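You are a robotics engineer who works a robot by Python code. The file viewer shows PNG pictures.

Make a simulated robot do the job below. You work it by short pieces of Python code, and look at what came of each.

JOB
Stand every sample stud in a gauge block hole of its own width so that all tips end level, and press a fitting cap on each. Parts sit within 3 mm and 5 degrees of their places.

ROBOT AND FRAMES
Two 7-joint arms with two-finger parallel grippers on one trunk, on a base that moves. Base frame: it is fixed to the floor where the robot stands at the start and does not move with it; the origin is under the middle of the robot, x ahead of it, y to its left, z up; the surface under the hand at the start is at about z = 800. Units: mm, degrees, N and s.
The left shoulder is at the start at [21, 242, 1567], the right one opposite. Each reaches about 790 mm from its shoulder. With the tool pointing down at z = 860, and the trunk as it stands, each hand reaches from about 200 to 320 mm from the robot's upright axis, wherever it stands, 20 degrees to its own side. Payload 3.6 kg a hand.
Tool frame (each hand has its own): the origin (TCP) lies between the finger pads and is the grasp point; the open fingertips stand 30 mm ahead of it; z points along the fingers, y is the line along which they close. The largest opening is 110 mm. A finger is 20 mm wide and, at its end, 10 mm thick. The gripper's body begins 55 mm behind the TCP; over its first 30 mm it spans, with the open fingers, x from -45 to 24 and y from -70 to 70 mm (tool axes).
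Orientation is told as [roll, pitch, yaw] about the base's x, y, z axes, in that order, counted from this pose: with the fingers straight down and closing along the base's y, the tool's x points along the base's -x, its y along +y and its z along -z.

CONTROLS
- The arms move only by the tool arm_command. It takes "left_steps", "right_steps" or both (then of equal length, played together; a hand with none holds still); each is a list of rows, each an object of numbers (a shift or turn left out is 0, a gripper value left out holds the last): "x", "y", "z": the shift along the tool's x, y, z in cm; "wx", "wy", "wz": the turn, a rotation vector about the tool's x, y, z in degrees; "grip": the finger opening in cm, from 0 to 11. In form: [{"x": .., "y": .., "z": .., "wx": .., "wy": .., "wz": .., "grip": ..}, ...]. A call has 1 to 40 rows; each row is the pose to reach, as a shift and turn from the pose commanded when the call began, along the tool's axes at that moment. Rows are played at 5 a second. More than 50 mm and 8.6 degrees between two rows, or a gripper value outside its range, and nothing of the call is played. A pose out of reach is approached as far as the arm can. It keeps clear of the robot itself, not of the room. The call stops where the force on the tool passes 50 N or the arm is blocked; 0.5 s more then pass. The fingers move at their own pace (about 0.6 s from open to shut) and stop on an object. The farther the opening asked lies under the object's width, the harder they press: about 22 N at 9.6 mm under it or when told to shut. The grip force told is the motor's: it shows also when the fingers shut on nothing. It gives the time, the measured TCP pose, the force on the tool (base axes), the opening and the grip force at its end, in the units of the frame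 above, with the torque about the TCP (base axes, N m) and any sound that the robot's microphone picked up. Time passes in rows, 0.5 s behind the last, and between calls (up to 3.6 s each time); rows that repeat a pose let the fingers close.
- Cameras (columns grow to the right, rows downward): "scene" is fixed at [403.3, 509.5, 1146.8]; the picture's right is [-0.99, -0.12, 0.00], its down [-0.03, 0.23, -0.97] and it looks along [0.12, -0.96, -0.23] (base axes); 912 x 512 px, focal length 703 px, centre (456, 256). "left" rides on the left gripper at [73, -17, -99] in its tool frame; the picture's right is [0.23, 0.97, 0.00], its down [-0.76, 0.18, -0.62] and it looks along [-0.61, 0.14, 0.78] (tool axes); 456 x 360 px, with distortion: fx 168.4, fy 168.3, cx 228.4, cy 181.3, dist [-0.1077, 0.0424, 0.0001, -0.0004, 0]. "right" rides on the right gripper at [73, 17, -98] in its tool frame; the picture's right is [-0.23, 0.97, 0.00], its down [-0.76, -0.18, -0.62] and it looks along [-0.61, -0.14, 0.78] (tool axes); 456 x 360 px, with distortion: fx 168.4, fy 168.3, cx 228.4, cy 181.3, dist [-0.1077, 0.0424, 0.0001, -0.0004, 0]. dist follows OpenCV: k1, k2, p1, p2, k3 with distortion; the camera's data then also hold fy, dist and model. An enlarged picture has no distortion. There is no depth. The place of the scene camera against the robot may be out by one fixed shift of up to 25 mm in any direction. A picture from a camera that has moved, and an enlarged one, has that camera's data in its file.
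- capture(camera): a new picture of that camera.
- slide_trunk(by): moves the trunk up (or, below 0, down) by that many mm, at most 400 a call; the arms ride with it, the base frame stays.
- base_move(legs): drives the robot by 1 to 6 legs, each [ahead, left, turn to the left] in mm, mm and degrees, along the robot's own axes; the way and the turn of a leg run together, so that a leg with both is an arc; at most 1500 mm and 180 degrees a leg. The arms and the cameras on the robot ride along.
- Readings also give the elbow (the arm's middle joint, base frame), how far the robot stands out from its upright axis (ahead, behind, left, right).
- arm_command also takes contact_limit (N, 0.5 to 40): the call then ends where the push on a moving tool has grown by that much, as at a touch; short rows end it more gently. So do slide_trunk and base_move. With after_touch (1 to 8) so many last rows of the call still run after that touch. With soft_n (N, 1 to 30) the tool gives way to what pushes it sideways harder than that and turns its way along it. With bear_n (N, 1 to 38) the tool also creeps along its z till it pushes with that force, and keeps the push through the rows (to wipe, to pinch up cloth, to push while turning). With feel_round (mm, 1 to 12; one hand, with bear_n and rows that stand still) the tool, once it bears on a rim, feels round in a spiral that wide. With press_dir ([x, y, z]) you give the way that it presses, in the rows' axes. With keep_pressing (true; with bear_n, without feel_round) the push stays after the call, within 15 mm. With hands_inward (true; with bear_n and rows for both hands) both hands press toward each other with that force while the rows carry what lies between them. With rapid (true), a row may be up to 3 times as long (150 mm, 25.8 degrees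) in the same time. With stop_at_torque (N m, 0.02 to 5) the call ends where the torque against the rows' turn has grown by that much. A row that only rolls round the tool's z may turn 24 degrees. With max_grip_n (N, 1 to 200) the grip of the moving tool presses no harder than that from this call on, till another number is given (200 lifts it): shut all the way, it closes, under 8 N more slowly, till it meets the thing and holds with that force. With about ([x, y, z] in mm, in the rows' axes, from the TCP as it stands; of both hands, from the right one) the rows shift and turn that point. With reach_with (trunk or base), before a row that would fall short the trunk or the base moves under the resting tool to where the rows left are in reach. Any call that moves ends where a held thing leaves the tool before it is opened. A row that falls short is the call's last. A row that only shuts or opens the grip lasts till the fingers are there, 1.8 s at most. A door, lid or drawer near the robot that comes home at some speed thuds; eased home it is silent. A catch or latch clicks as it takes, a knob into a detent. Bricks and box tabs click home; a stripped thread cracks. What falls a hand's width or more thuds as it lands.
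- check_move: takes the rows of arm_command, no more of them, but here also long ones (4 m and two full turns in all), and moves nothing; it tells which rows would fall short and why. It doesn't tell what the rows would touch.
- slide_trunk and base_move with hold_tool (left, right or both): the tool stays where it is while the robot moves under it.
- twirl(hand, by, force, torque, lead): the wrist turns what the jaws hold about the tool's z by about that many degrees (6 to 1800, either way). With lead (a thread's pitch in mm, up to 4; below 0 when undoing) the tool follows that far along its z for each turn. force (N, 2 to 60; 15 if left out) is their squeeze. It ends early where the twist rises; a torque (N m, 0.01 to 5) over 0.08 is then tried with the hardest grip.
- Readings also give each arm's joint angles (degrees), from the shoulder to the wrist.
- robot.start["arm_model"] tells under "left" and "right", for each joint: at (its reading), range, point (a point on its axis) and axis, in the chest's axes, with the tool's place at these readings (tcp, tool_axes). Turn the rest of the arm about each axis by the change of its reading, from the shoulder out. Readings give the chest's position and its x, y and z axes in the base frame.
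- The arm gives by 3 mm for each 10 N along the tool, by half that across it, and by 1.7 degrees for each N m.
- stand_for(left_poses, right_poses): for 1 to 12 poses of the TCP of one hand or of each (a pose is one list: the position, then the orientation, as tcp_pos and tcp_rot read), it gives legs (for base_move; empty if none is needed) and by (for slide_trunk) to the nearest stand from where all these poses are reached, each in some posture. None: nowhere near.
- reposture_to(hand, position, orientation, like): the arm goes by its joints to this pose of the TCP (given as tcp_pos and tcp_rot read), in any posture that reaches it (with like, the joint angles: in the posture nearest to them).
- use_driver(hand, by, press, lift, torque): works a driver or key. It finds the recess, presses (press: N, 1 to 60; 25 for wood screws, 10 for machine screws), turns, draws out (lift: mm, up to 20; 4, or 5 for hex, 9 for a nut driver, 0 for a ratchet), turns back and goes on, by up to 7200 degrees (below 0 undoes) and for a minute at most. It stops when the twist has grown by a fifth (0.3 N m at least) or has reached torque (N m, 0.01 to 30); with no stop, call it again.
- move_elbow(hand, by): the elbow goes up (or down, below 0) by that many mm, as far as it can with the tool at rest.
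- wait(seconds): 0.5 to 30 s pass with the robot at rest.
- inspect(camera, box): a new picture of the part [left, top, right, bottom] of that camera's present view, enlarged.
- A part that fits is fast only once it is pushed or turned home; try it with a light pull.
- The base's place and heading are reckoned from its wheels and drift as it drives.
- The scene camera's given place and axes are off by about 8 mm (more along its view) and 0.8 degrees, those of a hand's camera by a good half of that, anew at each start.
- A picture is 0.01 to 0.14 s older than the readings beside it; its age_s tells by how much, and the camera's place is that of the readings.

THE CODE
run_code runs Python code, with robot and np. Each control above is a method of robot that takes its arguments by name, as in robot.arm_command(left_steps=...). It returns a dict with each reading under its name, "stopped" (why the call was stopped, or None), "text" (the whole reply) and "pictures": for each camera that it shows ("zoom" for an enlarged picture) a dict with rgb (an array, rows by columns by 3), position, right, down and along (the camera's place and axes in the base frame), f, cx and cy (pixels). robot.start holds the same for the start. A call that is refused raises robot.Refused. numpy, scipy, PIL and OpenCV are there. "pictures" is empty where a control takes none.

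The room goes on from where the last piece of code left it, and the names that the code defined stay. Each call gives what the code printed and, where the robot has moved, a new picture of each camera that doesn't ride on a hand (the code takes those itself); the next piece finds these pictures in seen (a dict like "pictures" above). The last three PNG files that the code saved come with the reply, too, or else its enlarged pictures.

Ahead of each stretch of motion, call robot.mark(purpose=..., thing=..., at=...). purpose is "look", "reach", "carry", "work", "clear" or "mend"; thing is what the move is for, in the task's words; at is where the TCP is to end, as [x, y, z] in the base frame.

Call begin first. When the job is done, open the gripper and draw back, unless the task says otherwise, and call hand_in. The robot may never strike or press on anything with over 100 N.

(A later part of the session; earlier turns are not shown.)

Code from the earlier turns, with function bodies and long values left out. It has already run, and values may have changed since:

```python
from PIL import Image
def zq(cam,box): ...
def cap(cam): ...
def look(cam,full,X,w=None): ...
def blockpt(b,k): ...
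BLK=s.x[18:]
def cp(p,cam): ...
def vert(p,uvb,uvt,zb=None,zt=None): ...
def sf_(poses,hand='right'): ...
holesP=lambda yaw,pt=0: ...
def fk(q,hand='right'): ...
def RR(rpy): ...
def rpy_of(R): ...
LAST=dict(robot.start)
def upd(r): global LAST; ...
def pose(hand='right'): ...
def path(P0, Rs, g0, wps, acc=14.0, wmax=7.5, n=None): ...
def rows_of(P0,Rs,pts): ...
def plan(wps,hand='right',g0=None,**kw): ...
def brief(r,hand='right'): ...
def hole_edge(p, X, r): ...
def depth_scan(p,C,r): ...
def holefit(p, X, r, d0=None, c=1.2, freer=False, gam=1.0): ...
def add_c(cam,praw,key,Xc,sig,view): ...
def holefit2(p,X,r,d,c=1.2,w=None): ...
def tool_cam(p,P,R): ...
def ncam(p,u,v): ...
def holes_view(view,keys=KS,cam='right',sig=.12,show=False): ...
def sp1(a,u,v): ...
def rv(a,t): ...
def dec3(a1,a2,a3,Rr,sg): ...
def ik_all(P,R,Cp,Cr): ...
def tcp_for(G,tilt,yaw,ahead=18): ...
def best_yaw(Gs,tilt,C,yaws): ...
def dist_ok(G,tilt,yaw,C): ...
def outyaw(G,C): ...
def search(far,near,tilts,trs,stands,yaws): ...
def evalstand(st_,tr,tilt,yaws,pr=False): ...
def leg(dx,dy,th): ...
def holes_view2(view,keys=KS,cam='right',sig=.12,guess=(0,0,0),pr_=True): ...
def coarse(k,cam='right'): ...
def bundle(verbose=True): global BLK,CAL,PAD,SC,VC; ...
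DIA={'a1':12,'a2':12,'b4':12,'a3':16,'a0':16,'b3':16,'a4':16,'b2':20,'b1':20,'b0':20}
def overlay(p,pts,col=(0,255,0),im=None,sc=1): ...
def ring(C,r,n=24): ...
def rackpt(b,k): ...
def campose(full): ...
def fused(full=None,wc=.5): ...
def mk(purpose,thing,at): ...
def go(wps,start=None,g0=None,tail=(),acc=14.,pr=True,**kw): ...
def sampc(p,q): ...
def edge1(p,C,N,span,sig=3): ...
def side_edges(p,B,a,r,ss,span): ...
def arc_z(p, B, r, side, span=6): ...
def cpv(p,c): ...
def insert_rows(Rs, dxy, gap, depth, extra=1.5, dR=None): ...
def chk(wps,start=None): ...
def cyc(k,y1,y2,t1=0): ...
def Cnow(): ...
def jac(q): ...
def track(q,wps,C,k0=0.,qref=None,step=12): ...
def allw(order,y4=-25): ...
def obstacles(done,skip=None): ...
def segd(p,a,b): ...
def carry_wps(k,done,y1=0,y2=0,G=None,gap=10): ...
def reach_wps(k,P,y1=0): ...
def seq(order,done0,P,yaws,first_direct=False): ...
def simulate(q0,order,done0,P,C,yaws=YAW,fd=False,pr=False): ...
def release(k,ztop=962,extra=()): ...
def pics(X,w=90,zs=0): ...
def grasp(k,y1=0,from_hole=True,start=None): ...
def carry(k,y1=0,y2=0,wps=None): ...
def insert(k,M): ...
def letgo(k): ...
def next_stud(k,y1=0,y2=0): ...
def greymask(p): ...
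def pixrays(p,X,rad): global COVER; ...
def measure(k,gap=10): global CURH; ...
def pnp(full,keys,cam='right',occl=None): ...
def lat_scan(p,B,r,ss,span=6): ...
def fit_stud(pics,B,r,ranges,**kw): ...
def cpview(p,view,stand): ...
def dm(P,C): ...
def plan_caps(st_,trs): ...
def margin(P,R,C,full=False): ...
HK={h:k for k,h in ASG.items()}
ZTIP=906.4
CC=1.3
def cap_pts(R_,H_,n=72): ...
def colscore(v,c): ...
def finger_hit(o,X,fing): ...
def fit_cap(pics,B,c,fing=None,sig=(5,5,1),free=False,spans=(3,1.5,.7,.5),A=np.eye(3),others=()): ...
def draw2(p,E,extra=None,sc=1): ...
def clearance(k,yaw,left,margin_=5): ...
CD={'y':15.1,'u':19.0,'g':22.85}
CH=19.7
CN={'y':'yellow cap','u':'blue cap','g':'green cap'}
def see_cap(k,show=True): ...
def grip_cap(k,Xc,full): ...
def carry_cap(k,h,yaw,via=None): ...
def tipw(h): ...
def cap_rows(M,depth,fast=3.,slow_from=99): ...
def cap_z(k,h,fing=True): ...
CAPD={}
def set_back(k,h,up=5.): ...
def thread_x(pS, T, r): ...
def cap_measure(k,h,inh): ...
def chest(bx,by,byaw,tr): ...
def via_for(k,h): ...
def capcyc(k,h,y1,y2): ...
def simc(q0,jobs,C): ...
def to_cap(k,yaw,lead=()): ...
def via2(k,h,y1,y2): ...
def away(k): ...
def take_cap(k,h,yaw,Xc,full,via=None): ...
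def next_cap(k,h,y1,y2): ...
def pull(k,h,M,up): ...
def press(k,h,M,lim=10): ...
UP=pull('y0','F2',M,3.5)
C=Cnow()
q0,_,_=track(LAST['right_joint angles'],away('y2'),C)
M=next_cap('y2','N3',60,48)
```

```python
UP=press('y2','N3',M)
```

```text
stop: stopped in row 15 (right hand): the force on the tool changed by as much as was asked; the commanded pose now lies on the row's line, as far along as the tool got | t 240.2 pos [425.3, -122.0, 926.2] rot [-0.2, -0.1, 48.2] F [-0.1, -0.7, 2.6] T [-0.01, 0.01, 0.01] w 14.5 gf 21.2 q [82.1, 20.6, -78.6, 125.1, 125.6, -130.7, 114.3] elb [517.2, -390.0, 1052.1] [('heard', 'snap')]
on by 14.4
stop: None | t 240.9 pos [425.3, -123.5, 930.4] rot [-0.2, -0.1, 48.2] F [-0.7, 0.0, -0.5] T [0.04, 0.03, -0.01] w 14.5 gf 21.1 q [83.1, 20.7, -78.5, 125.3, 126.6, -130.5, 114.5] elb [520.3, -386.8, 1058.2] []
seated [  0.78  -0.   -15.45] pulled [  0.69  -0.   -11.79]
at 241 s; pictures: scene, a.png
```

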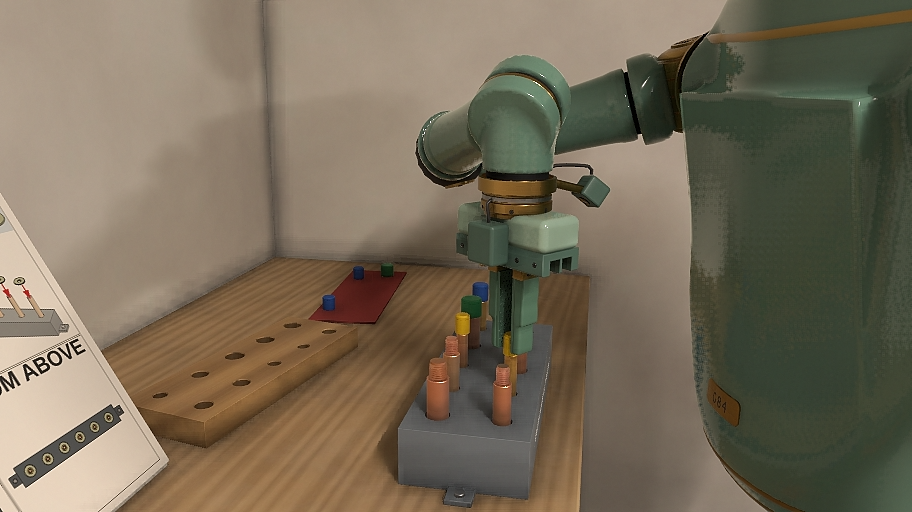

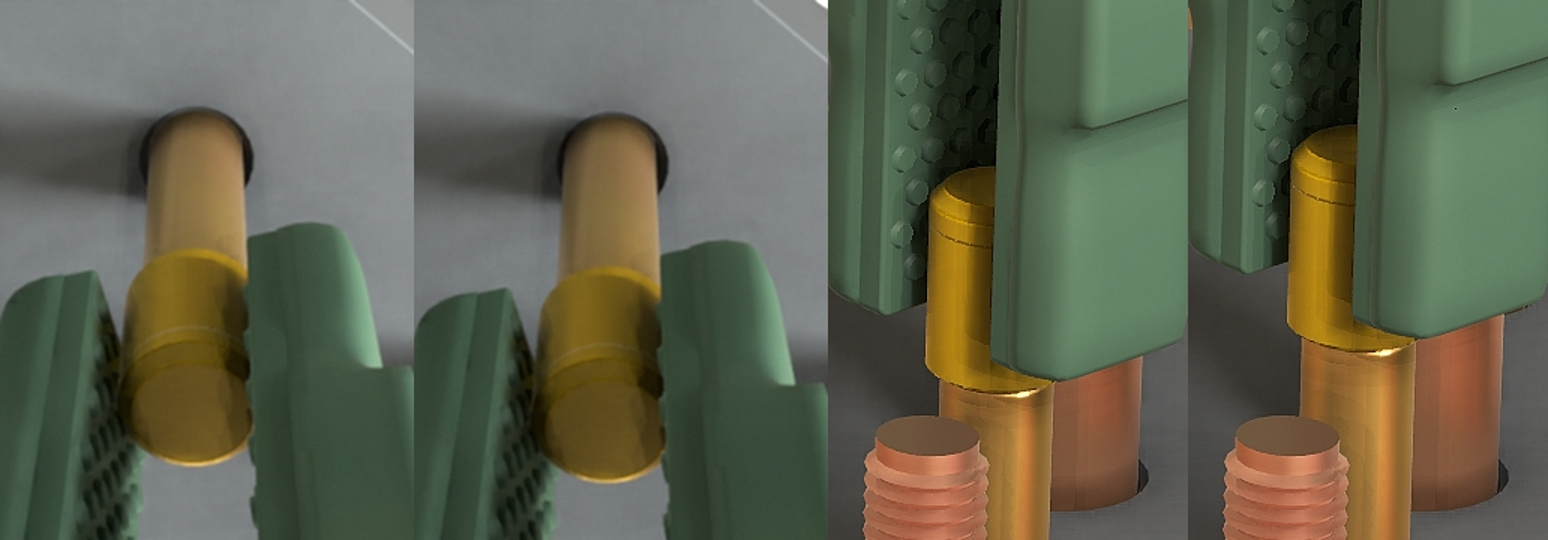

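```python
set_back('y2','N3',UP+1.3)
q0,_,_=track(LAST['right_joint angles'],away('u3'),C)
for J in [[('u3','F3',30,42),('g0','F4',0,42),('u0','N4',0,45)],[('u3','F3',30,42),('u0','N4',0,45),('g0','F4',0,42)],[('u3','N4',30,45),('u0','F3',0,42),('g0','F4',0,42)]]:
    print(simc(q0,J,C)[1])
M=next_cap('u3','F3',35,42)
```

```text
stop: None | t 241.6 pos [424.8, -122.8, 925.8] rot [-0.2, 0.0, 48.2] F [0.1, 0.8, 1.7] T [-0.01, -0.03, -0.04] w 14.5 gf 21.3 q [82.3, 20.6, -78.8, 125.2, 125.5, -130.3, 114.2] elb [517.0, -388.9, 1054.1] []
seated at [  0.17   0.   -15.18]
u3>F3 25(j6) y-560 z1010 | g0>F4 16(j6) y-639 z1019 | u0>N4 5(j6) y-593 z1003
u3>F3 25(j6) y-560 z1010 | u0>N4 14(j4) y-612 z1020 | g0>F4 5(j6) y-619 z1000
u3>N4 25(j6) y-560 z1010 | u0>F3 14(j4) y-614 z1017 | g0>F4 6(j6) y-620 z1001
clearance 99
stop: None | t 246.0 pos [719.3, -489.3, 862.2] rot [0.5, 0.3, 35.1] F [-0.2, -0.1, -0.1] T [-0.02, 0.01, 0.0] w 28.4 gf 0.0 q [58.2, 49.9, -33.0, 70.6, 102.2, -125.0, 26.9] elb [440.5, -558.6, 1015.3] []
u3 hand view [ 719.27 -488.21  804.72] diff [-0.43  1.8   0.32] sd [0.29 0.15 0.55] 72 in tool [-0.84 -0.26 57.37]
stop: None | t 247.6 pos [719.3, -491.1, 839.6] rot [-0.4, -0.3, 35.2] F [0.1, 0.1, -0.7] T [0.02, 0.0, -0.02] w 18.4 gf 21.7 q [55.6, 49.0, -32.5, 70.0, 97.3, -119.9, 23.5] elb [437.7, -553.5, 1009.4] []
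held [ 0.76 -0.02 34.51] [0.25 0.11 0.4 ] 44
stop: None | t 251.3 pos [483.2, -122.8, 945.9] rot [0.3, 0.4, 41.8] F [0.8, -0.3, -0.8] T [0.03, 0.02, 0.01] w 18.4 gf 21.4 q [83.9, 23.0, -73.7, 116.2, 129.3, -132.9, 110.7] elb [521.6, -401.6, 1068.1] []
u3 F3 stud seen at [-0.12 -0.85] rb [-0.08] [0.04 0.08] | offset [-0.39  2.75] hand only [0.31 3.08] gap 6.48 5.13 sd [0.07 0.3  0.12] 55 thread -0.04 rpy [ 0.27  0.31 41.73]
at 251 s; pictures: scene, a.png
```

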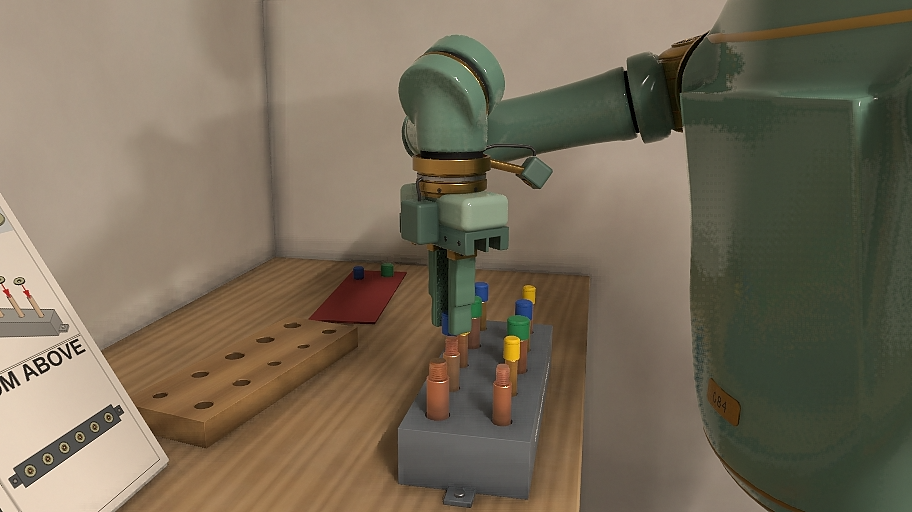

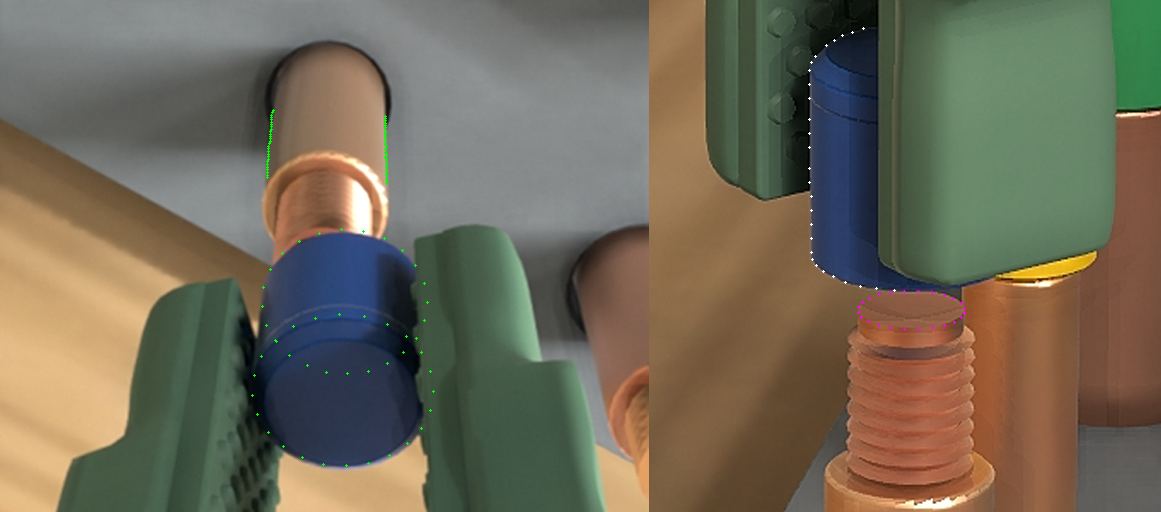

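```python
UP=press('u3','F3',M)
```

```text
stop: stopped in row 15 (right hand): the force on the tool changed by as much as was asked; the commanded pose now lies on the row's line, as far along as the tool got | t 254.9 pos [483.7, -125.6, 924.0] rot [0.0, 0.0, 41.7] F [-1.4, 0.5, 2.4] T [0.0, 0.05, -0.02] w 18.4 gf 20.9 q [80.5, 23.6, -74.3, 116.3, 124.5, -131.9, 108.6] elb [515.6, -403.7, 1048.5] [('heard', 'snap')]
on by 15.6
stop: None | t 255.7 pos [485.1, -125.8, 929.6] rot [0.1, 0.0, 41.7] F [-1.7, 0.9, -1.4] T [0.06, 0.09, 0.03] w 18.4 gf 21.4 q [81.3, 23.7, -74.3, 116.4, 125.3, -131.7, 108.8] elb [514.2, -405.9, 1054.3] []
seated [  1.37   0.   -15.27] pulled [  1.43  -0.   -11.13]
at 256 s; pictures: scene, a.png
```

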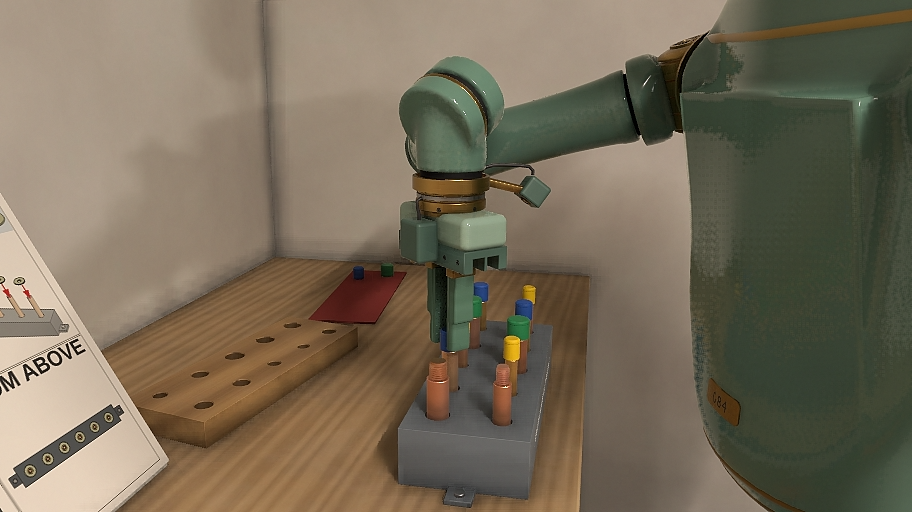

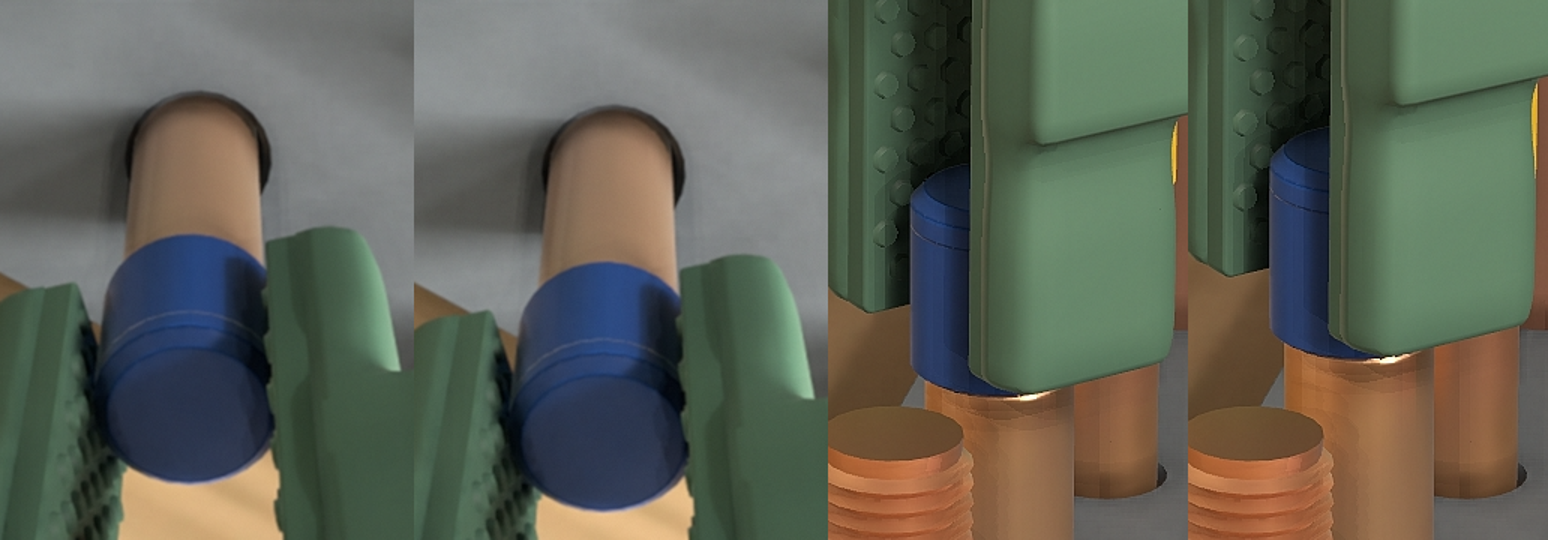

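```python
set_back('u3','F3',UP+1.2)
M=next_cap('g0','F4',-5,42)
```

```text
stop: None | t 256.4 pos [485.4, -125.8, 925.3] rot [0.0, 0.0, 41.7] F [-1.7, 0.1, -0.4] T [0.01, 0.11, 0.02] w 18.4 gf 21.9 q [80.6, 23.7, -74.3, 116.3, 124.4, -131.5, 108.4] elb [517.6, -404.1, 1050.2] []
seated at [  0.64  -0.   -15.28]
clearance 23.6
stop: None | t 261.4 pos [676.0, -688.2, 865.4] rot [-0.1, -0.3, -4.9] F [0.0, -0.3, -0.2] T [0.02, 0.0, -0.01] w 32.2 gf 0.1 q [56.6, 68.5, -38.4, 54.8, 106.9, -107.8, 32.5] elb [393.7, -626.2, 1068.4] []
g0 hand view [ 674.16 -687.36  806.76] diff [0.64 1.46 2.36] sd [0.26 0.09 0.54] 46 in tool [ 1.67 -1.1  59.49]
stop: None | t 263.1 pos [672.9, -691.4, 840.4] rot [-0.2, -0.2, -4.9] F [0.4, 0.1, -0.2] T [-0.05, -0.01, -0.01] w 22.5 gf 22.1 q [54.1, 67.2, -38.3, 52.6, 104.7, -103.4, 29.2] elb [392.4, -621.8, 1060.2] []
held [-0.69  0.04 34.04] [0.22 0.1  0.42] 26
stop: None | t 267.7 pos [488.2, -67.0, 949.6] rot [0.3, 0.0, 42.0] F [-0.1, 0.8, -0.6] T [0.0, 0.01, 0.02] w 22.5 gf 21.6 q [83.1, 12.3, -72.0, 105.3, 128.5, -137.1, 111.8] elb [517.9, -342.7, 1061.2] []
g0 F4 stud seen at [0.73 0.4 ] rb [-0.07] [0.03 0.08] | offset [2.23 1.38] hand only [2.33 1.43] gap 9.46 9.01 sd [0.09 0.3  0.13] 40 thread -0.1 rpy [ 0.37  0.04 41.96]
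at 268 s; pictures: scene, a.png
```

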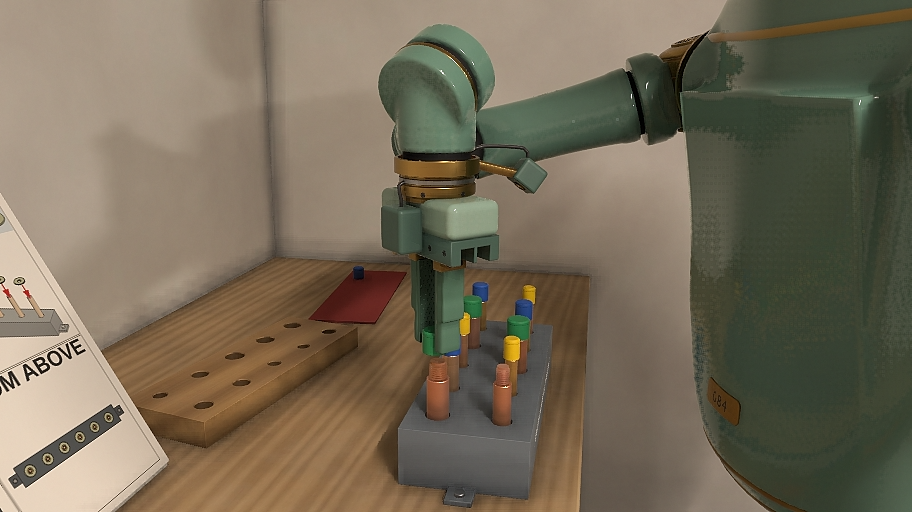

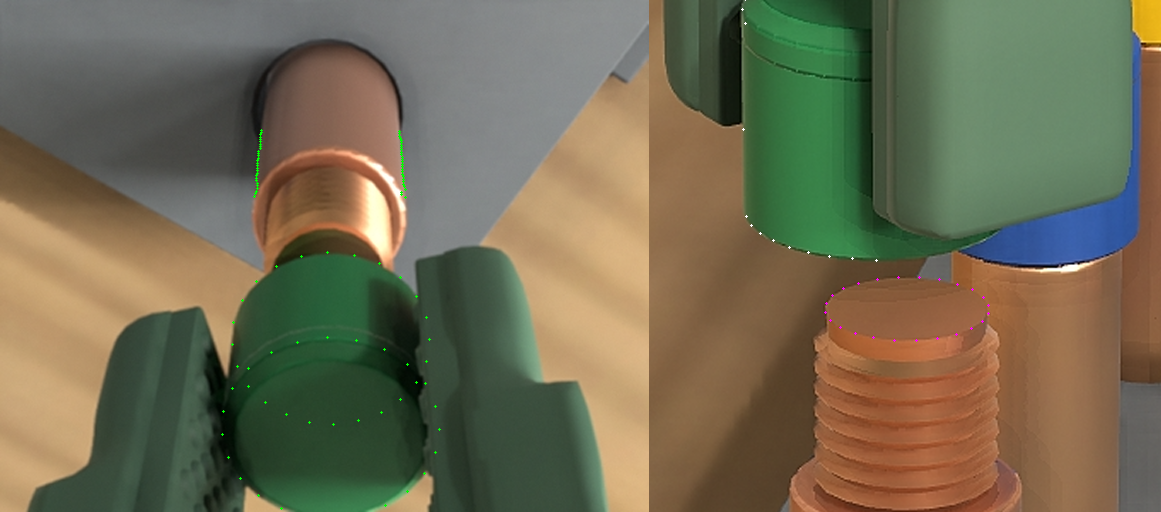

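```python
UP=press('g0','F4',M)
q0,_,_=track(LAST['right_joint angles'],away('u0'),C); print(simc(q0,[('u0','N4',0,45)],C)[1])
```

```text
stop: stopped in row 15 (right hand): the force on the tool changed by as much as was asked; the commanded pose now lies on the row's line, as far along as the tool got | t 271.2 pos [485.8, -68.0, 925.8] rot [-0.5, -0.2, 41.9] F [1.9, -0.3, 2.1] T [-0.01, -0.09, -0.03] w 22.5 gf 22.0 q [79.7, 12.5, -73.3, 105.9, 123.6, -135.9, 110.6] elb [511.3, -348.1, 1043.4] [('heard', 'snap')]
on by 14.8
stop: None | t 272.0 pos [485.2, -68.3, 930.0] rot [-0.4, 0.1, 42.0] F [1.3, 0.5, -2.0] T [-0.02, -0.01, 0.01] w 22.5 gf 21.6 q [80.6, 12.6, -73.4, 105.9, 124.6, -135.8, 110.7] elb [512.6, -346.3, 1047.8] []
seated [ -0.2    0.   -15.64] pulled [ -0.49   0.   -11.6 ]
u0>N4 13(j6) y-610 z1017
at 272 s; pictures: scene, a.png
```

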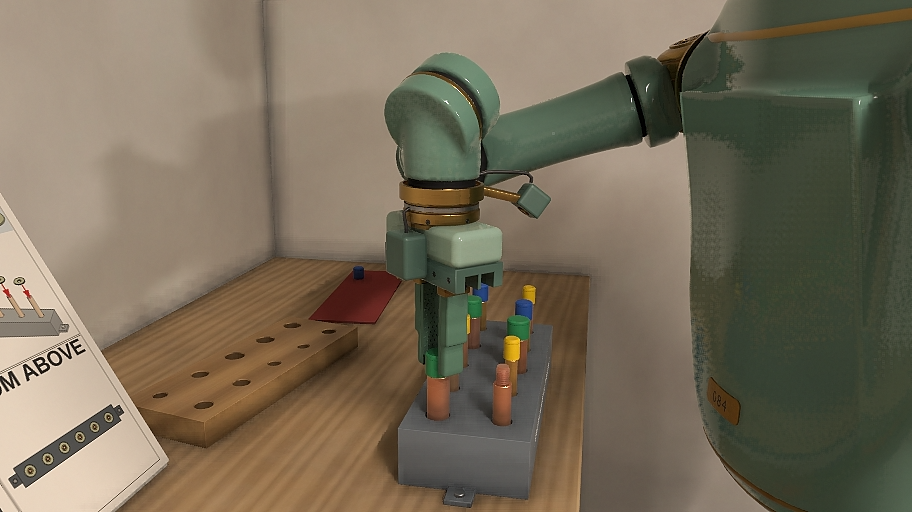

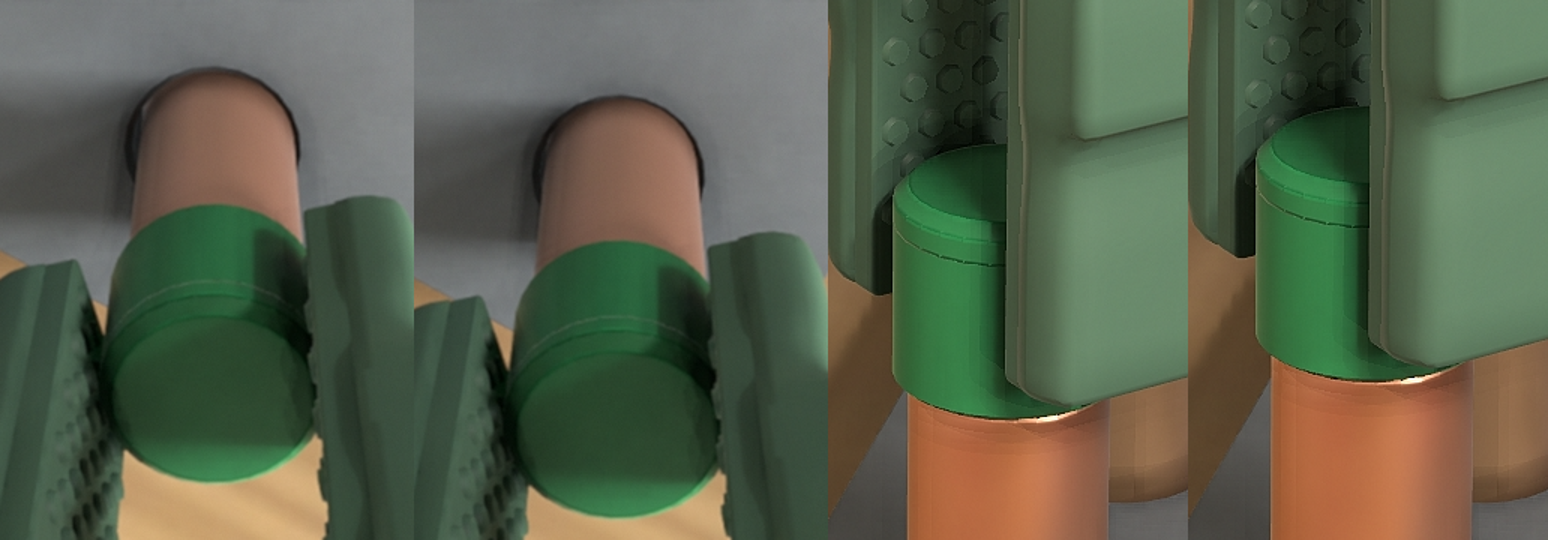

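```python
set_back('g0','F4',UP+1.4)
M=next_cap('u0','N4',-5,45)
```

```text
stop: None | t 273.1 pos [485.7, -68.5, 925.5] rot [0.0, -0.1, 41.9] F [-0.3, 0.1, 3.8] T [0.16, 0.06, -0.02] w 22.5 gf 22.1 q [79.7, 12.8, -73.2, 106.0, 123.5, -135.4, 109.9] elb [511.4, -348.4, 1041.8] []
seated at [  0.12  -0.   -15.38]
clearance 99
stop: None | t 279.3 pos [720.8, -660.8, 861.6] rot [0.0, -0.2, -4.8] F [0.9, 0.4, -0.1] T [0.0, 0.0, 0.02] w 28.7 gf 0.1 q [66.0, 54.5, -30.2, 39.3, 91.8, -113.2, 29.2] elb [445.3, -576.1, 1054.4] []
u0 hand view [ 719.42 -663.63  804.76] diff [ 0.46 -0.8   0.36] sd [0.26 0.1  0.5 ] 73 in tool [ 1.03 -2.71 56.67]
stop: None | t 280.9 pos [719.6, -663.4, 840.0] rot [0.0, -0.1, -4.7] F [-0.1, 0.1, 0.3] T [0.0, -0.03, 0.01] w 18.2 gf 22.2 q [65.6, 52.9, -30.6, 35.0, 89.0, -108.4, 24.6] elb [445.3, -567.4, 1051.0] []
held [-0.57  0.01 34.46] [0.24 0.1  0.41] 36
stop: None | t 285.8 pos [430.2, -63.1, 945.0] rot [0.0, 0.2, 44.8] F [0.7, -0.4, -0.5] T [-0.03, -0.01, 0.03] w 18.3 gf 22.4 q [83.8, 9.6, -76.3, 113.6, 129.2, -135.2, 119.7] elb [513.5, -327.9, 1060.8] []
u0 N4 stud seen at [-0.61 -2.16] rb [-0.11] [0.05 0.1 ] | offset [0.02 1.78] hand only [1.24 2.46] gap 5.54 4.66 sd [0.07 0.3  0.13] 57 thread 0.0 rpy [-0.    0.17 44.82]
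at 286 s; pictures: scene, a.png
```

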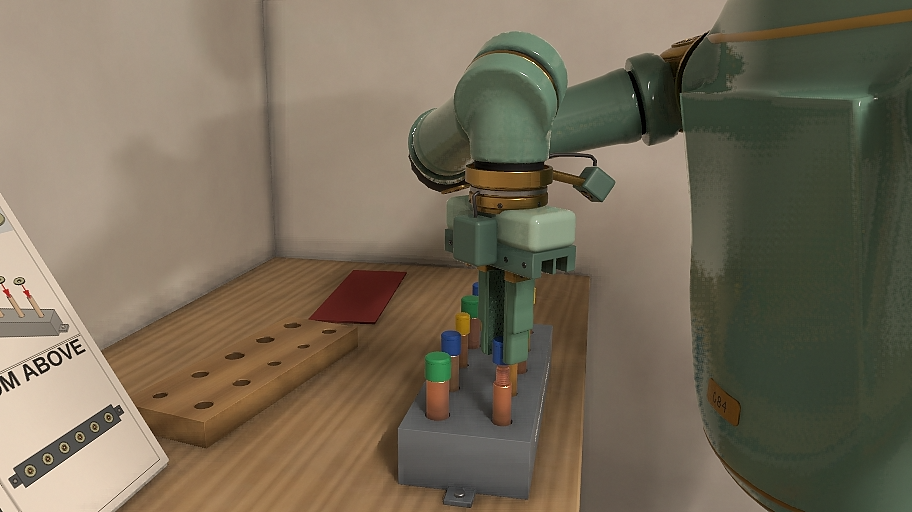

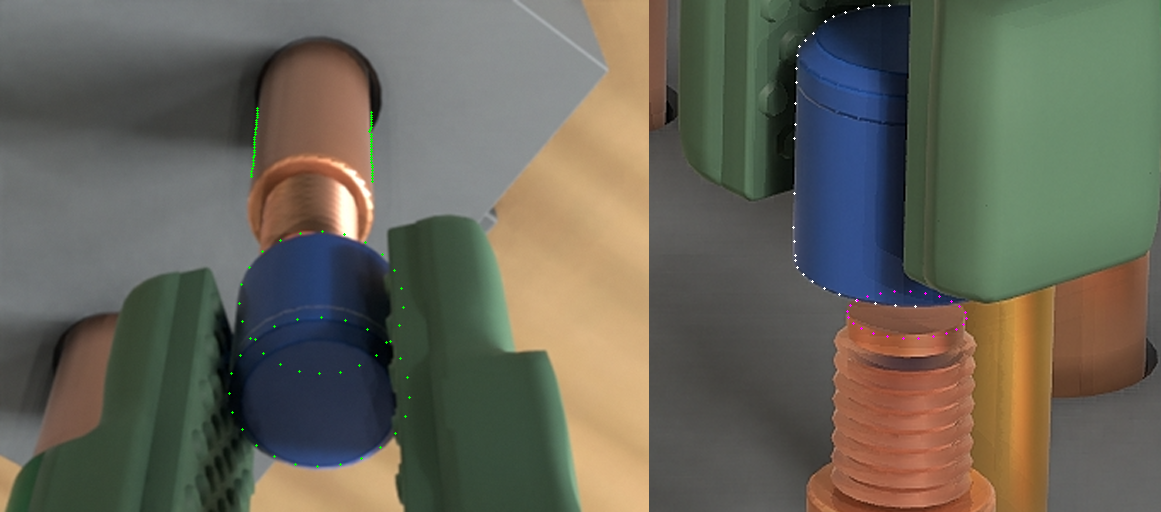

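```python
UP=press('u0','N4',M)
```

```text
stop: stopped in row 15 (right hand): the force on the tool changed by as much as was asked; the commanded pose now lies on the row's line, as far along as the tool got | t 289.4 pos [429.3, -63.7, 924.2] rot [0.0, 0.3, 44.8] F [0.2, 0.1, 1.7] T [-0.03, 0.05, -0.02] w 18.3 gf 22.4 q [80.7, 10.1, -77.3, 113.6, 125.1, -134.3, 117.9] elb [508.7, -333.4, 1043.3] [('heard', 'snap')]
on by 15.1
stop: None | t 290.1 pos [428.8, -64.8, 929.4] rot [0.0, 0.2, 44.8] F [-0.2, -0.4, -0.6] T [0.03, -0.02, -0.03] w 18.3 gf 22.2 q [81.5, 10.1, -77.3, 113.7, 125.7, -134.1, 118.2] elb [515.4, -331.2, 1048.4] []
seated [ -0.1    0.   -15.32] pulled [  0.25   0.   -11.77]
at 290 s; pictures: scene, a.png
```

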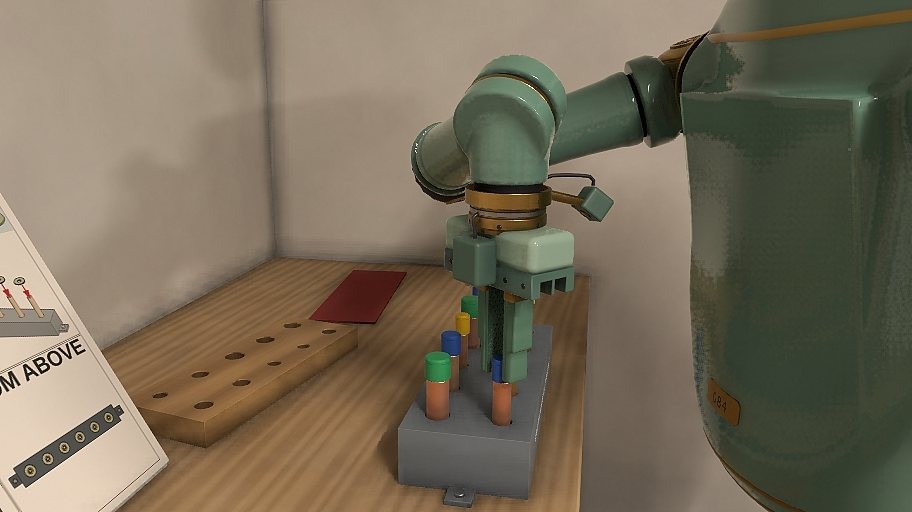

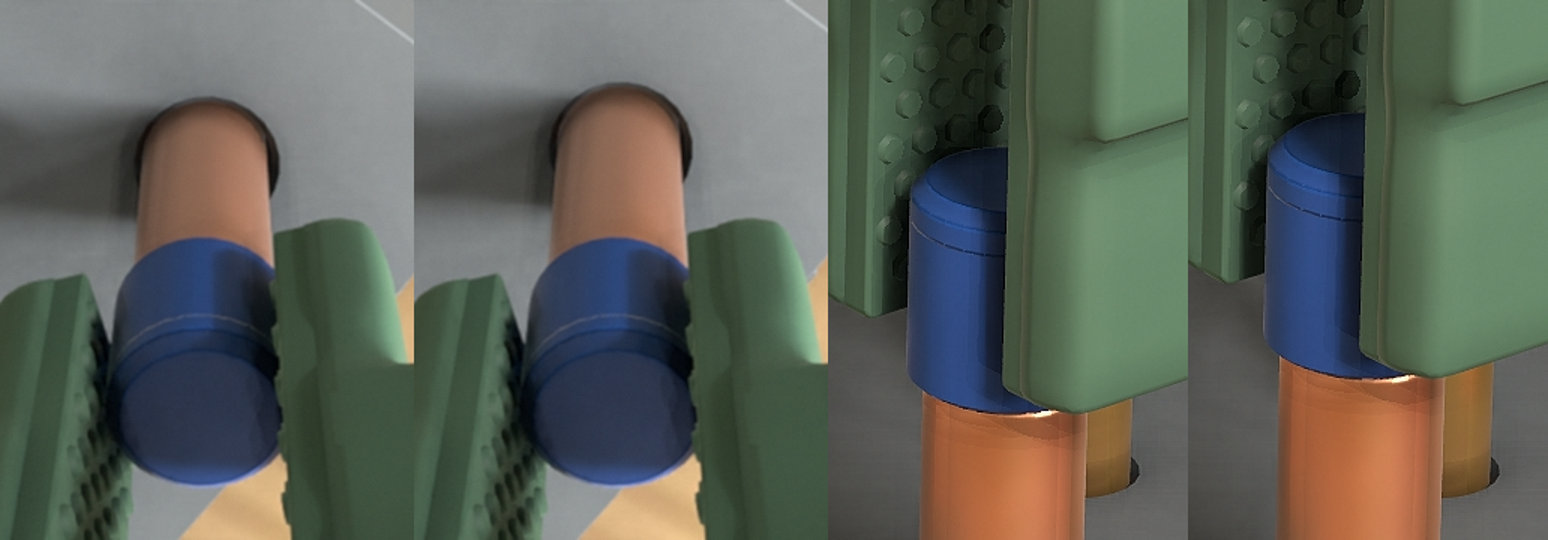

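```python
set_back('u0','N4',UP+1.4)
P0,Rs=fused(); w=[dict(p=np.r_[P0[:2],975],b=18,v=25,g=30),dict(p=[P0[0]+45,P0[1]-25,1040],g=80)]
t=chk(w,start=(P0,Rs)); print(t)
if 'every row' in t:
    mk('clear','gauge block with capped studs',w[-1]['p']); r=go(w,start=(P0,Rs),acc=10)
for k,h in CAPD.items(): print(h,DIA[HK[h]],k,cap_z(k,h,fing=False)[0])
pa=cp(zq('scene',[415,275,560,435]),'scene')
im=overlay(pa,np.vstack([ring(np.r_[blockpt(BLK,h)[:2],ZTIP-15.3+CH],CD[k[0]]/2-CC) for k,h in CAPD.items()]),col=(255,255,255),sc=2); Image.fromarray(im[:,400:1450]).save('a.png')
full=cap('right'); Image.fromarray(full['rgb']).resize((912,720),Image.BICUBIC).save('f1.png')
a0_=robot.start['pictures']['scene']['rgb']; a1_=cap('scene')['rgb']
Image.fromarray(np.hstack([a0_[180:,:420],a1_[180:,:420],np.clip(3*np.abs(a0_[180:,:420].astype(int)-a1_[180:,:420]),0,255).astype(np.uint8)])).save('b.png')
```

```text
stop: None | t 291.0 pos [429.2, -64.1, 923.8] rot [-0.1, 0.2, 44.8] F [-0.6, 0.0, 2.8] T [-0.02, -0.05, 0.0] w 18.3 gf 22.3 q [80.9, 10.0, -77.5, 113.6, 124.8, -134.0, 117.9] elb [512.8, -330.5, 1045.0] []
seated at [ -0.25  -0.   -15.44]
every row is in reach
stop: None | t 293.8 pos [475.0, -89.2, 1039.6] rot [0.2, 0.1, 44.9] F [0.9, 0.2, -0.3] T [0.01, -0.03, 0.01] w 79.8 gf 0.0 q [100.8, 16.3, -73.9, 109.4, 144.8, -133.1, 111.9] elb [532.5, -364.0, 1150.6] []
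N0 12 y1 [ -0.19  -0.   -15.21]
N1 16 u2 [ -0.35  -0.   -15.22]
F0 16 u1 [  0.2    0.   -15.46]
N2 20 g2 [ -0.12  -0.   -15.5 ]
F1 20 g1 [  0.84   0.   -15.56]
F2 12 y0 [ -0.33  -0.   -15.26]
N3 12 y2 [  0.15  -0.   -15.14]
F3 16 u3 [  0.56   0.   -15.26]
F4 20 g0 [  0.12   0.   -15.35]
N4 16 u0 [ -0.33  -0.   -15.43]
at 294 s; pictures: scene, a.png, f1.png, b.png
```

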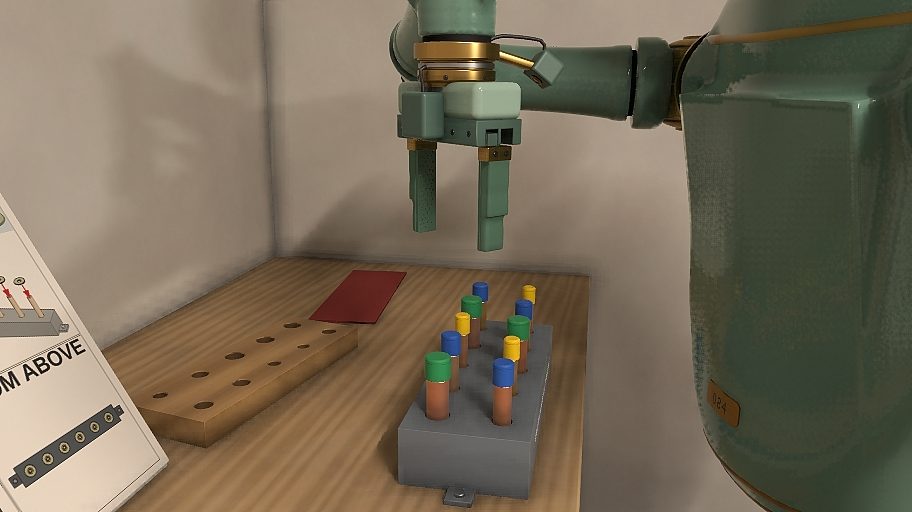

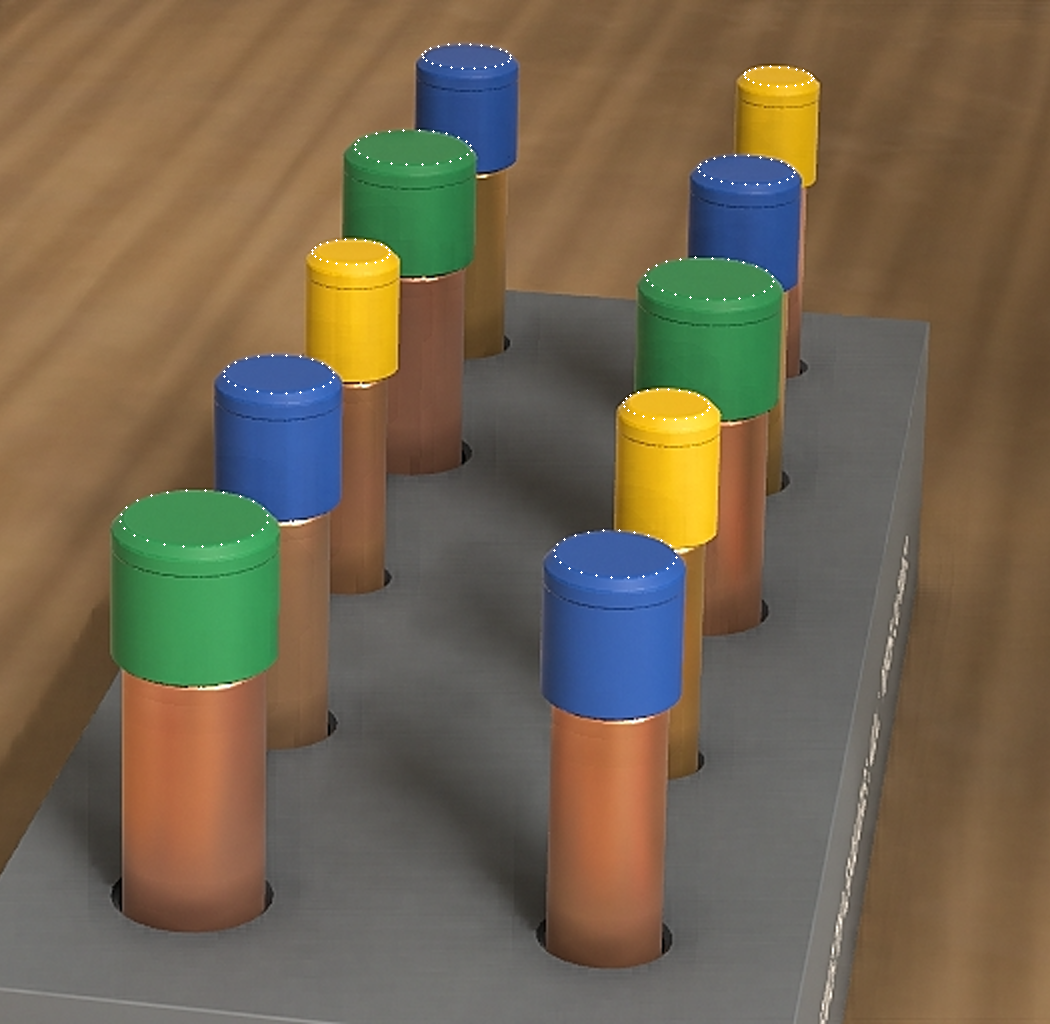

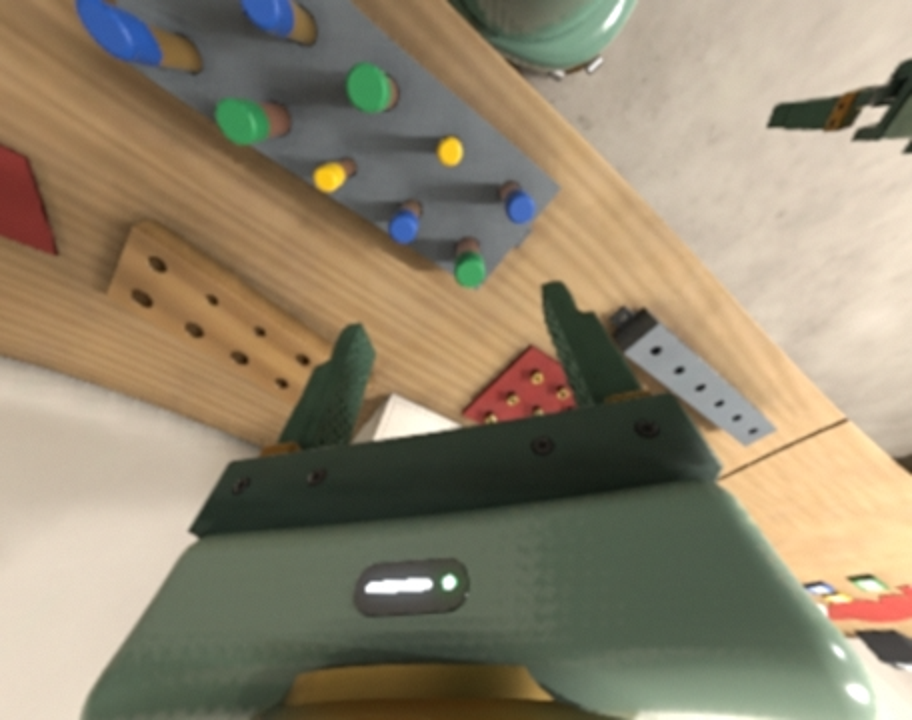

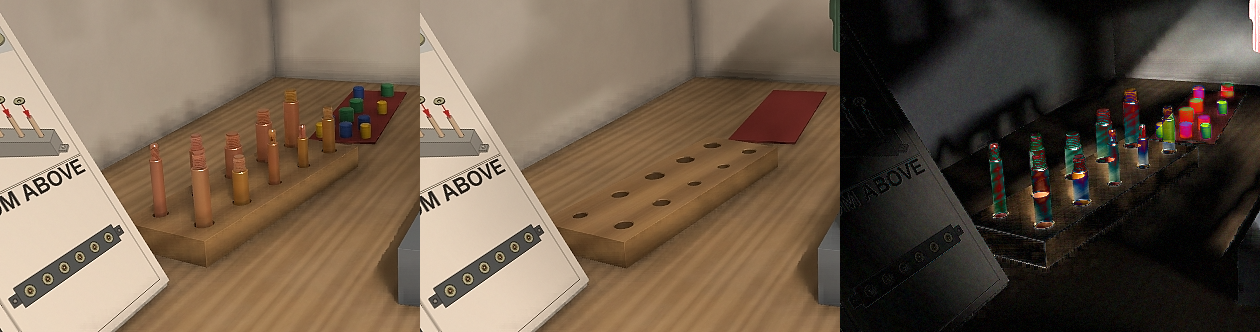

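Request:
hand_in()

```text
Handed in.
```

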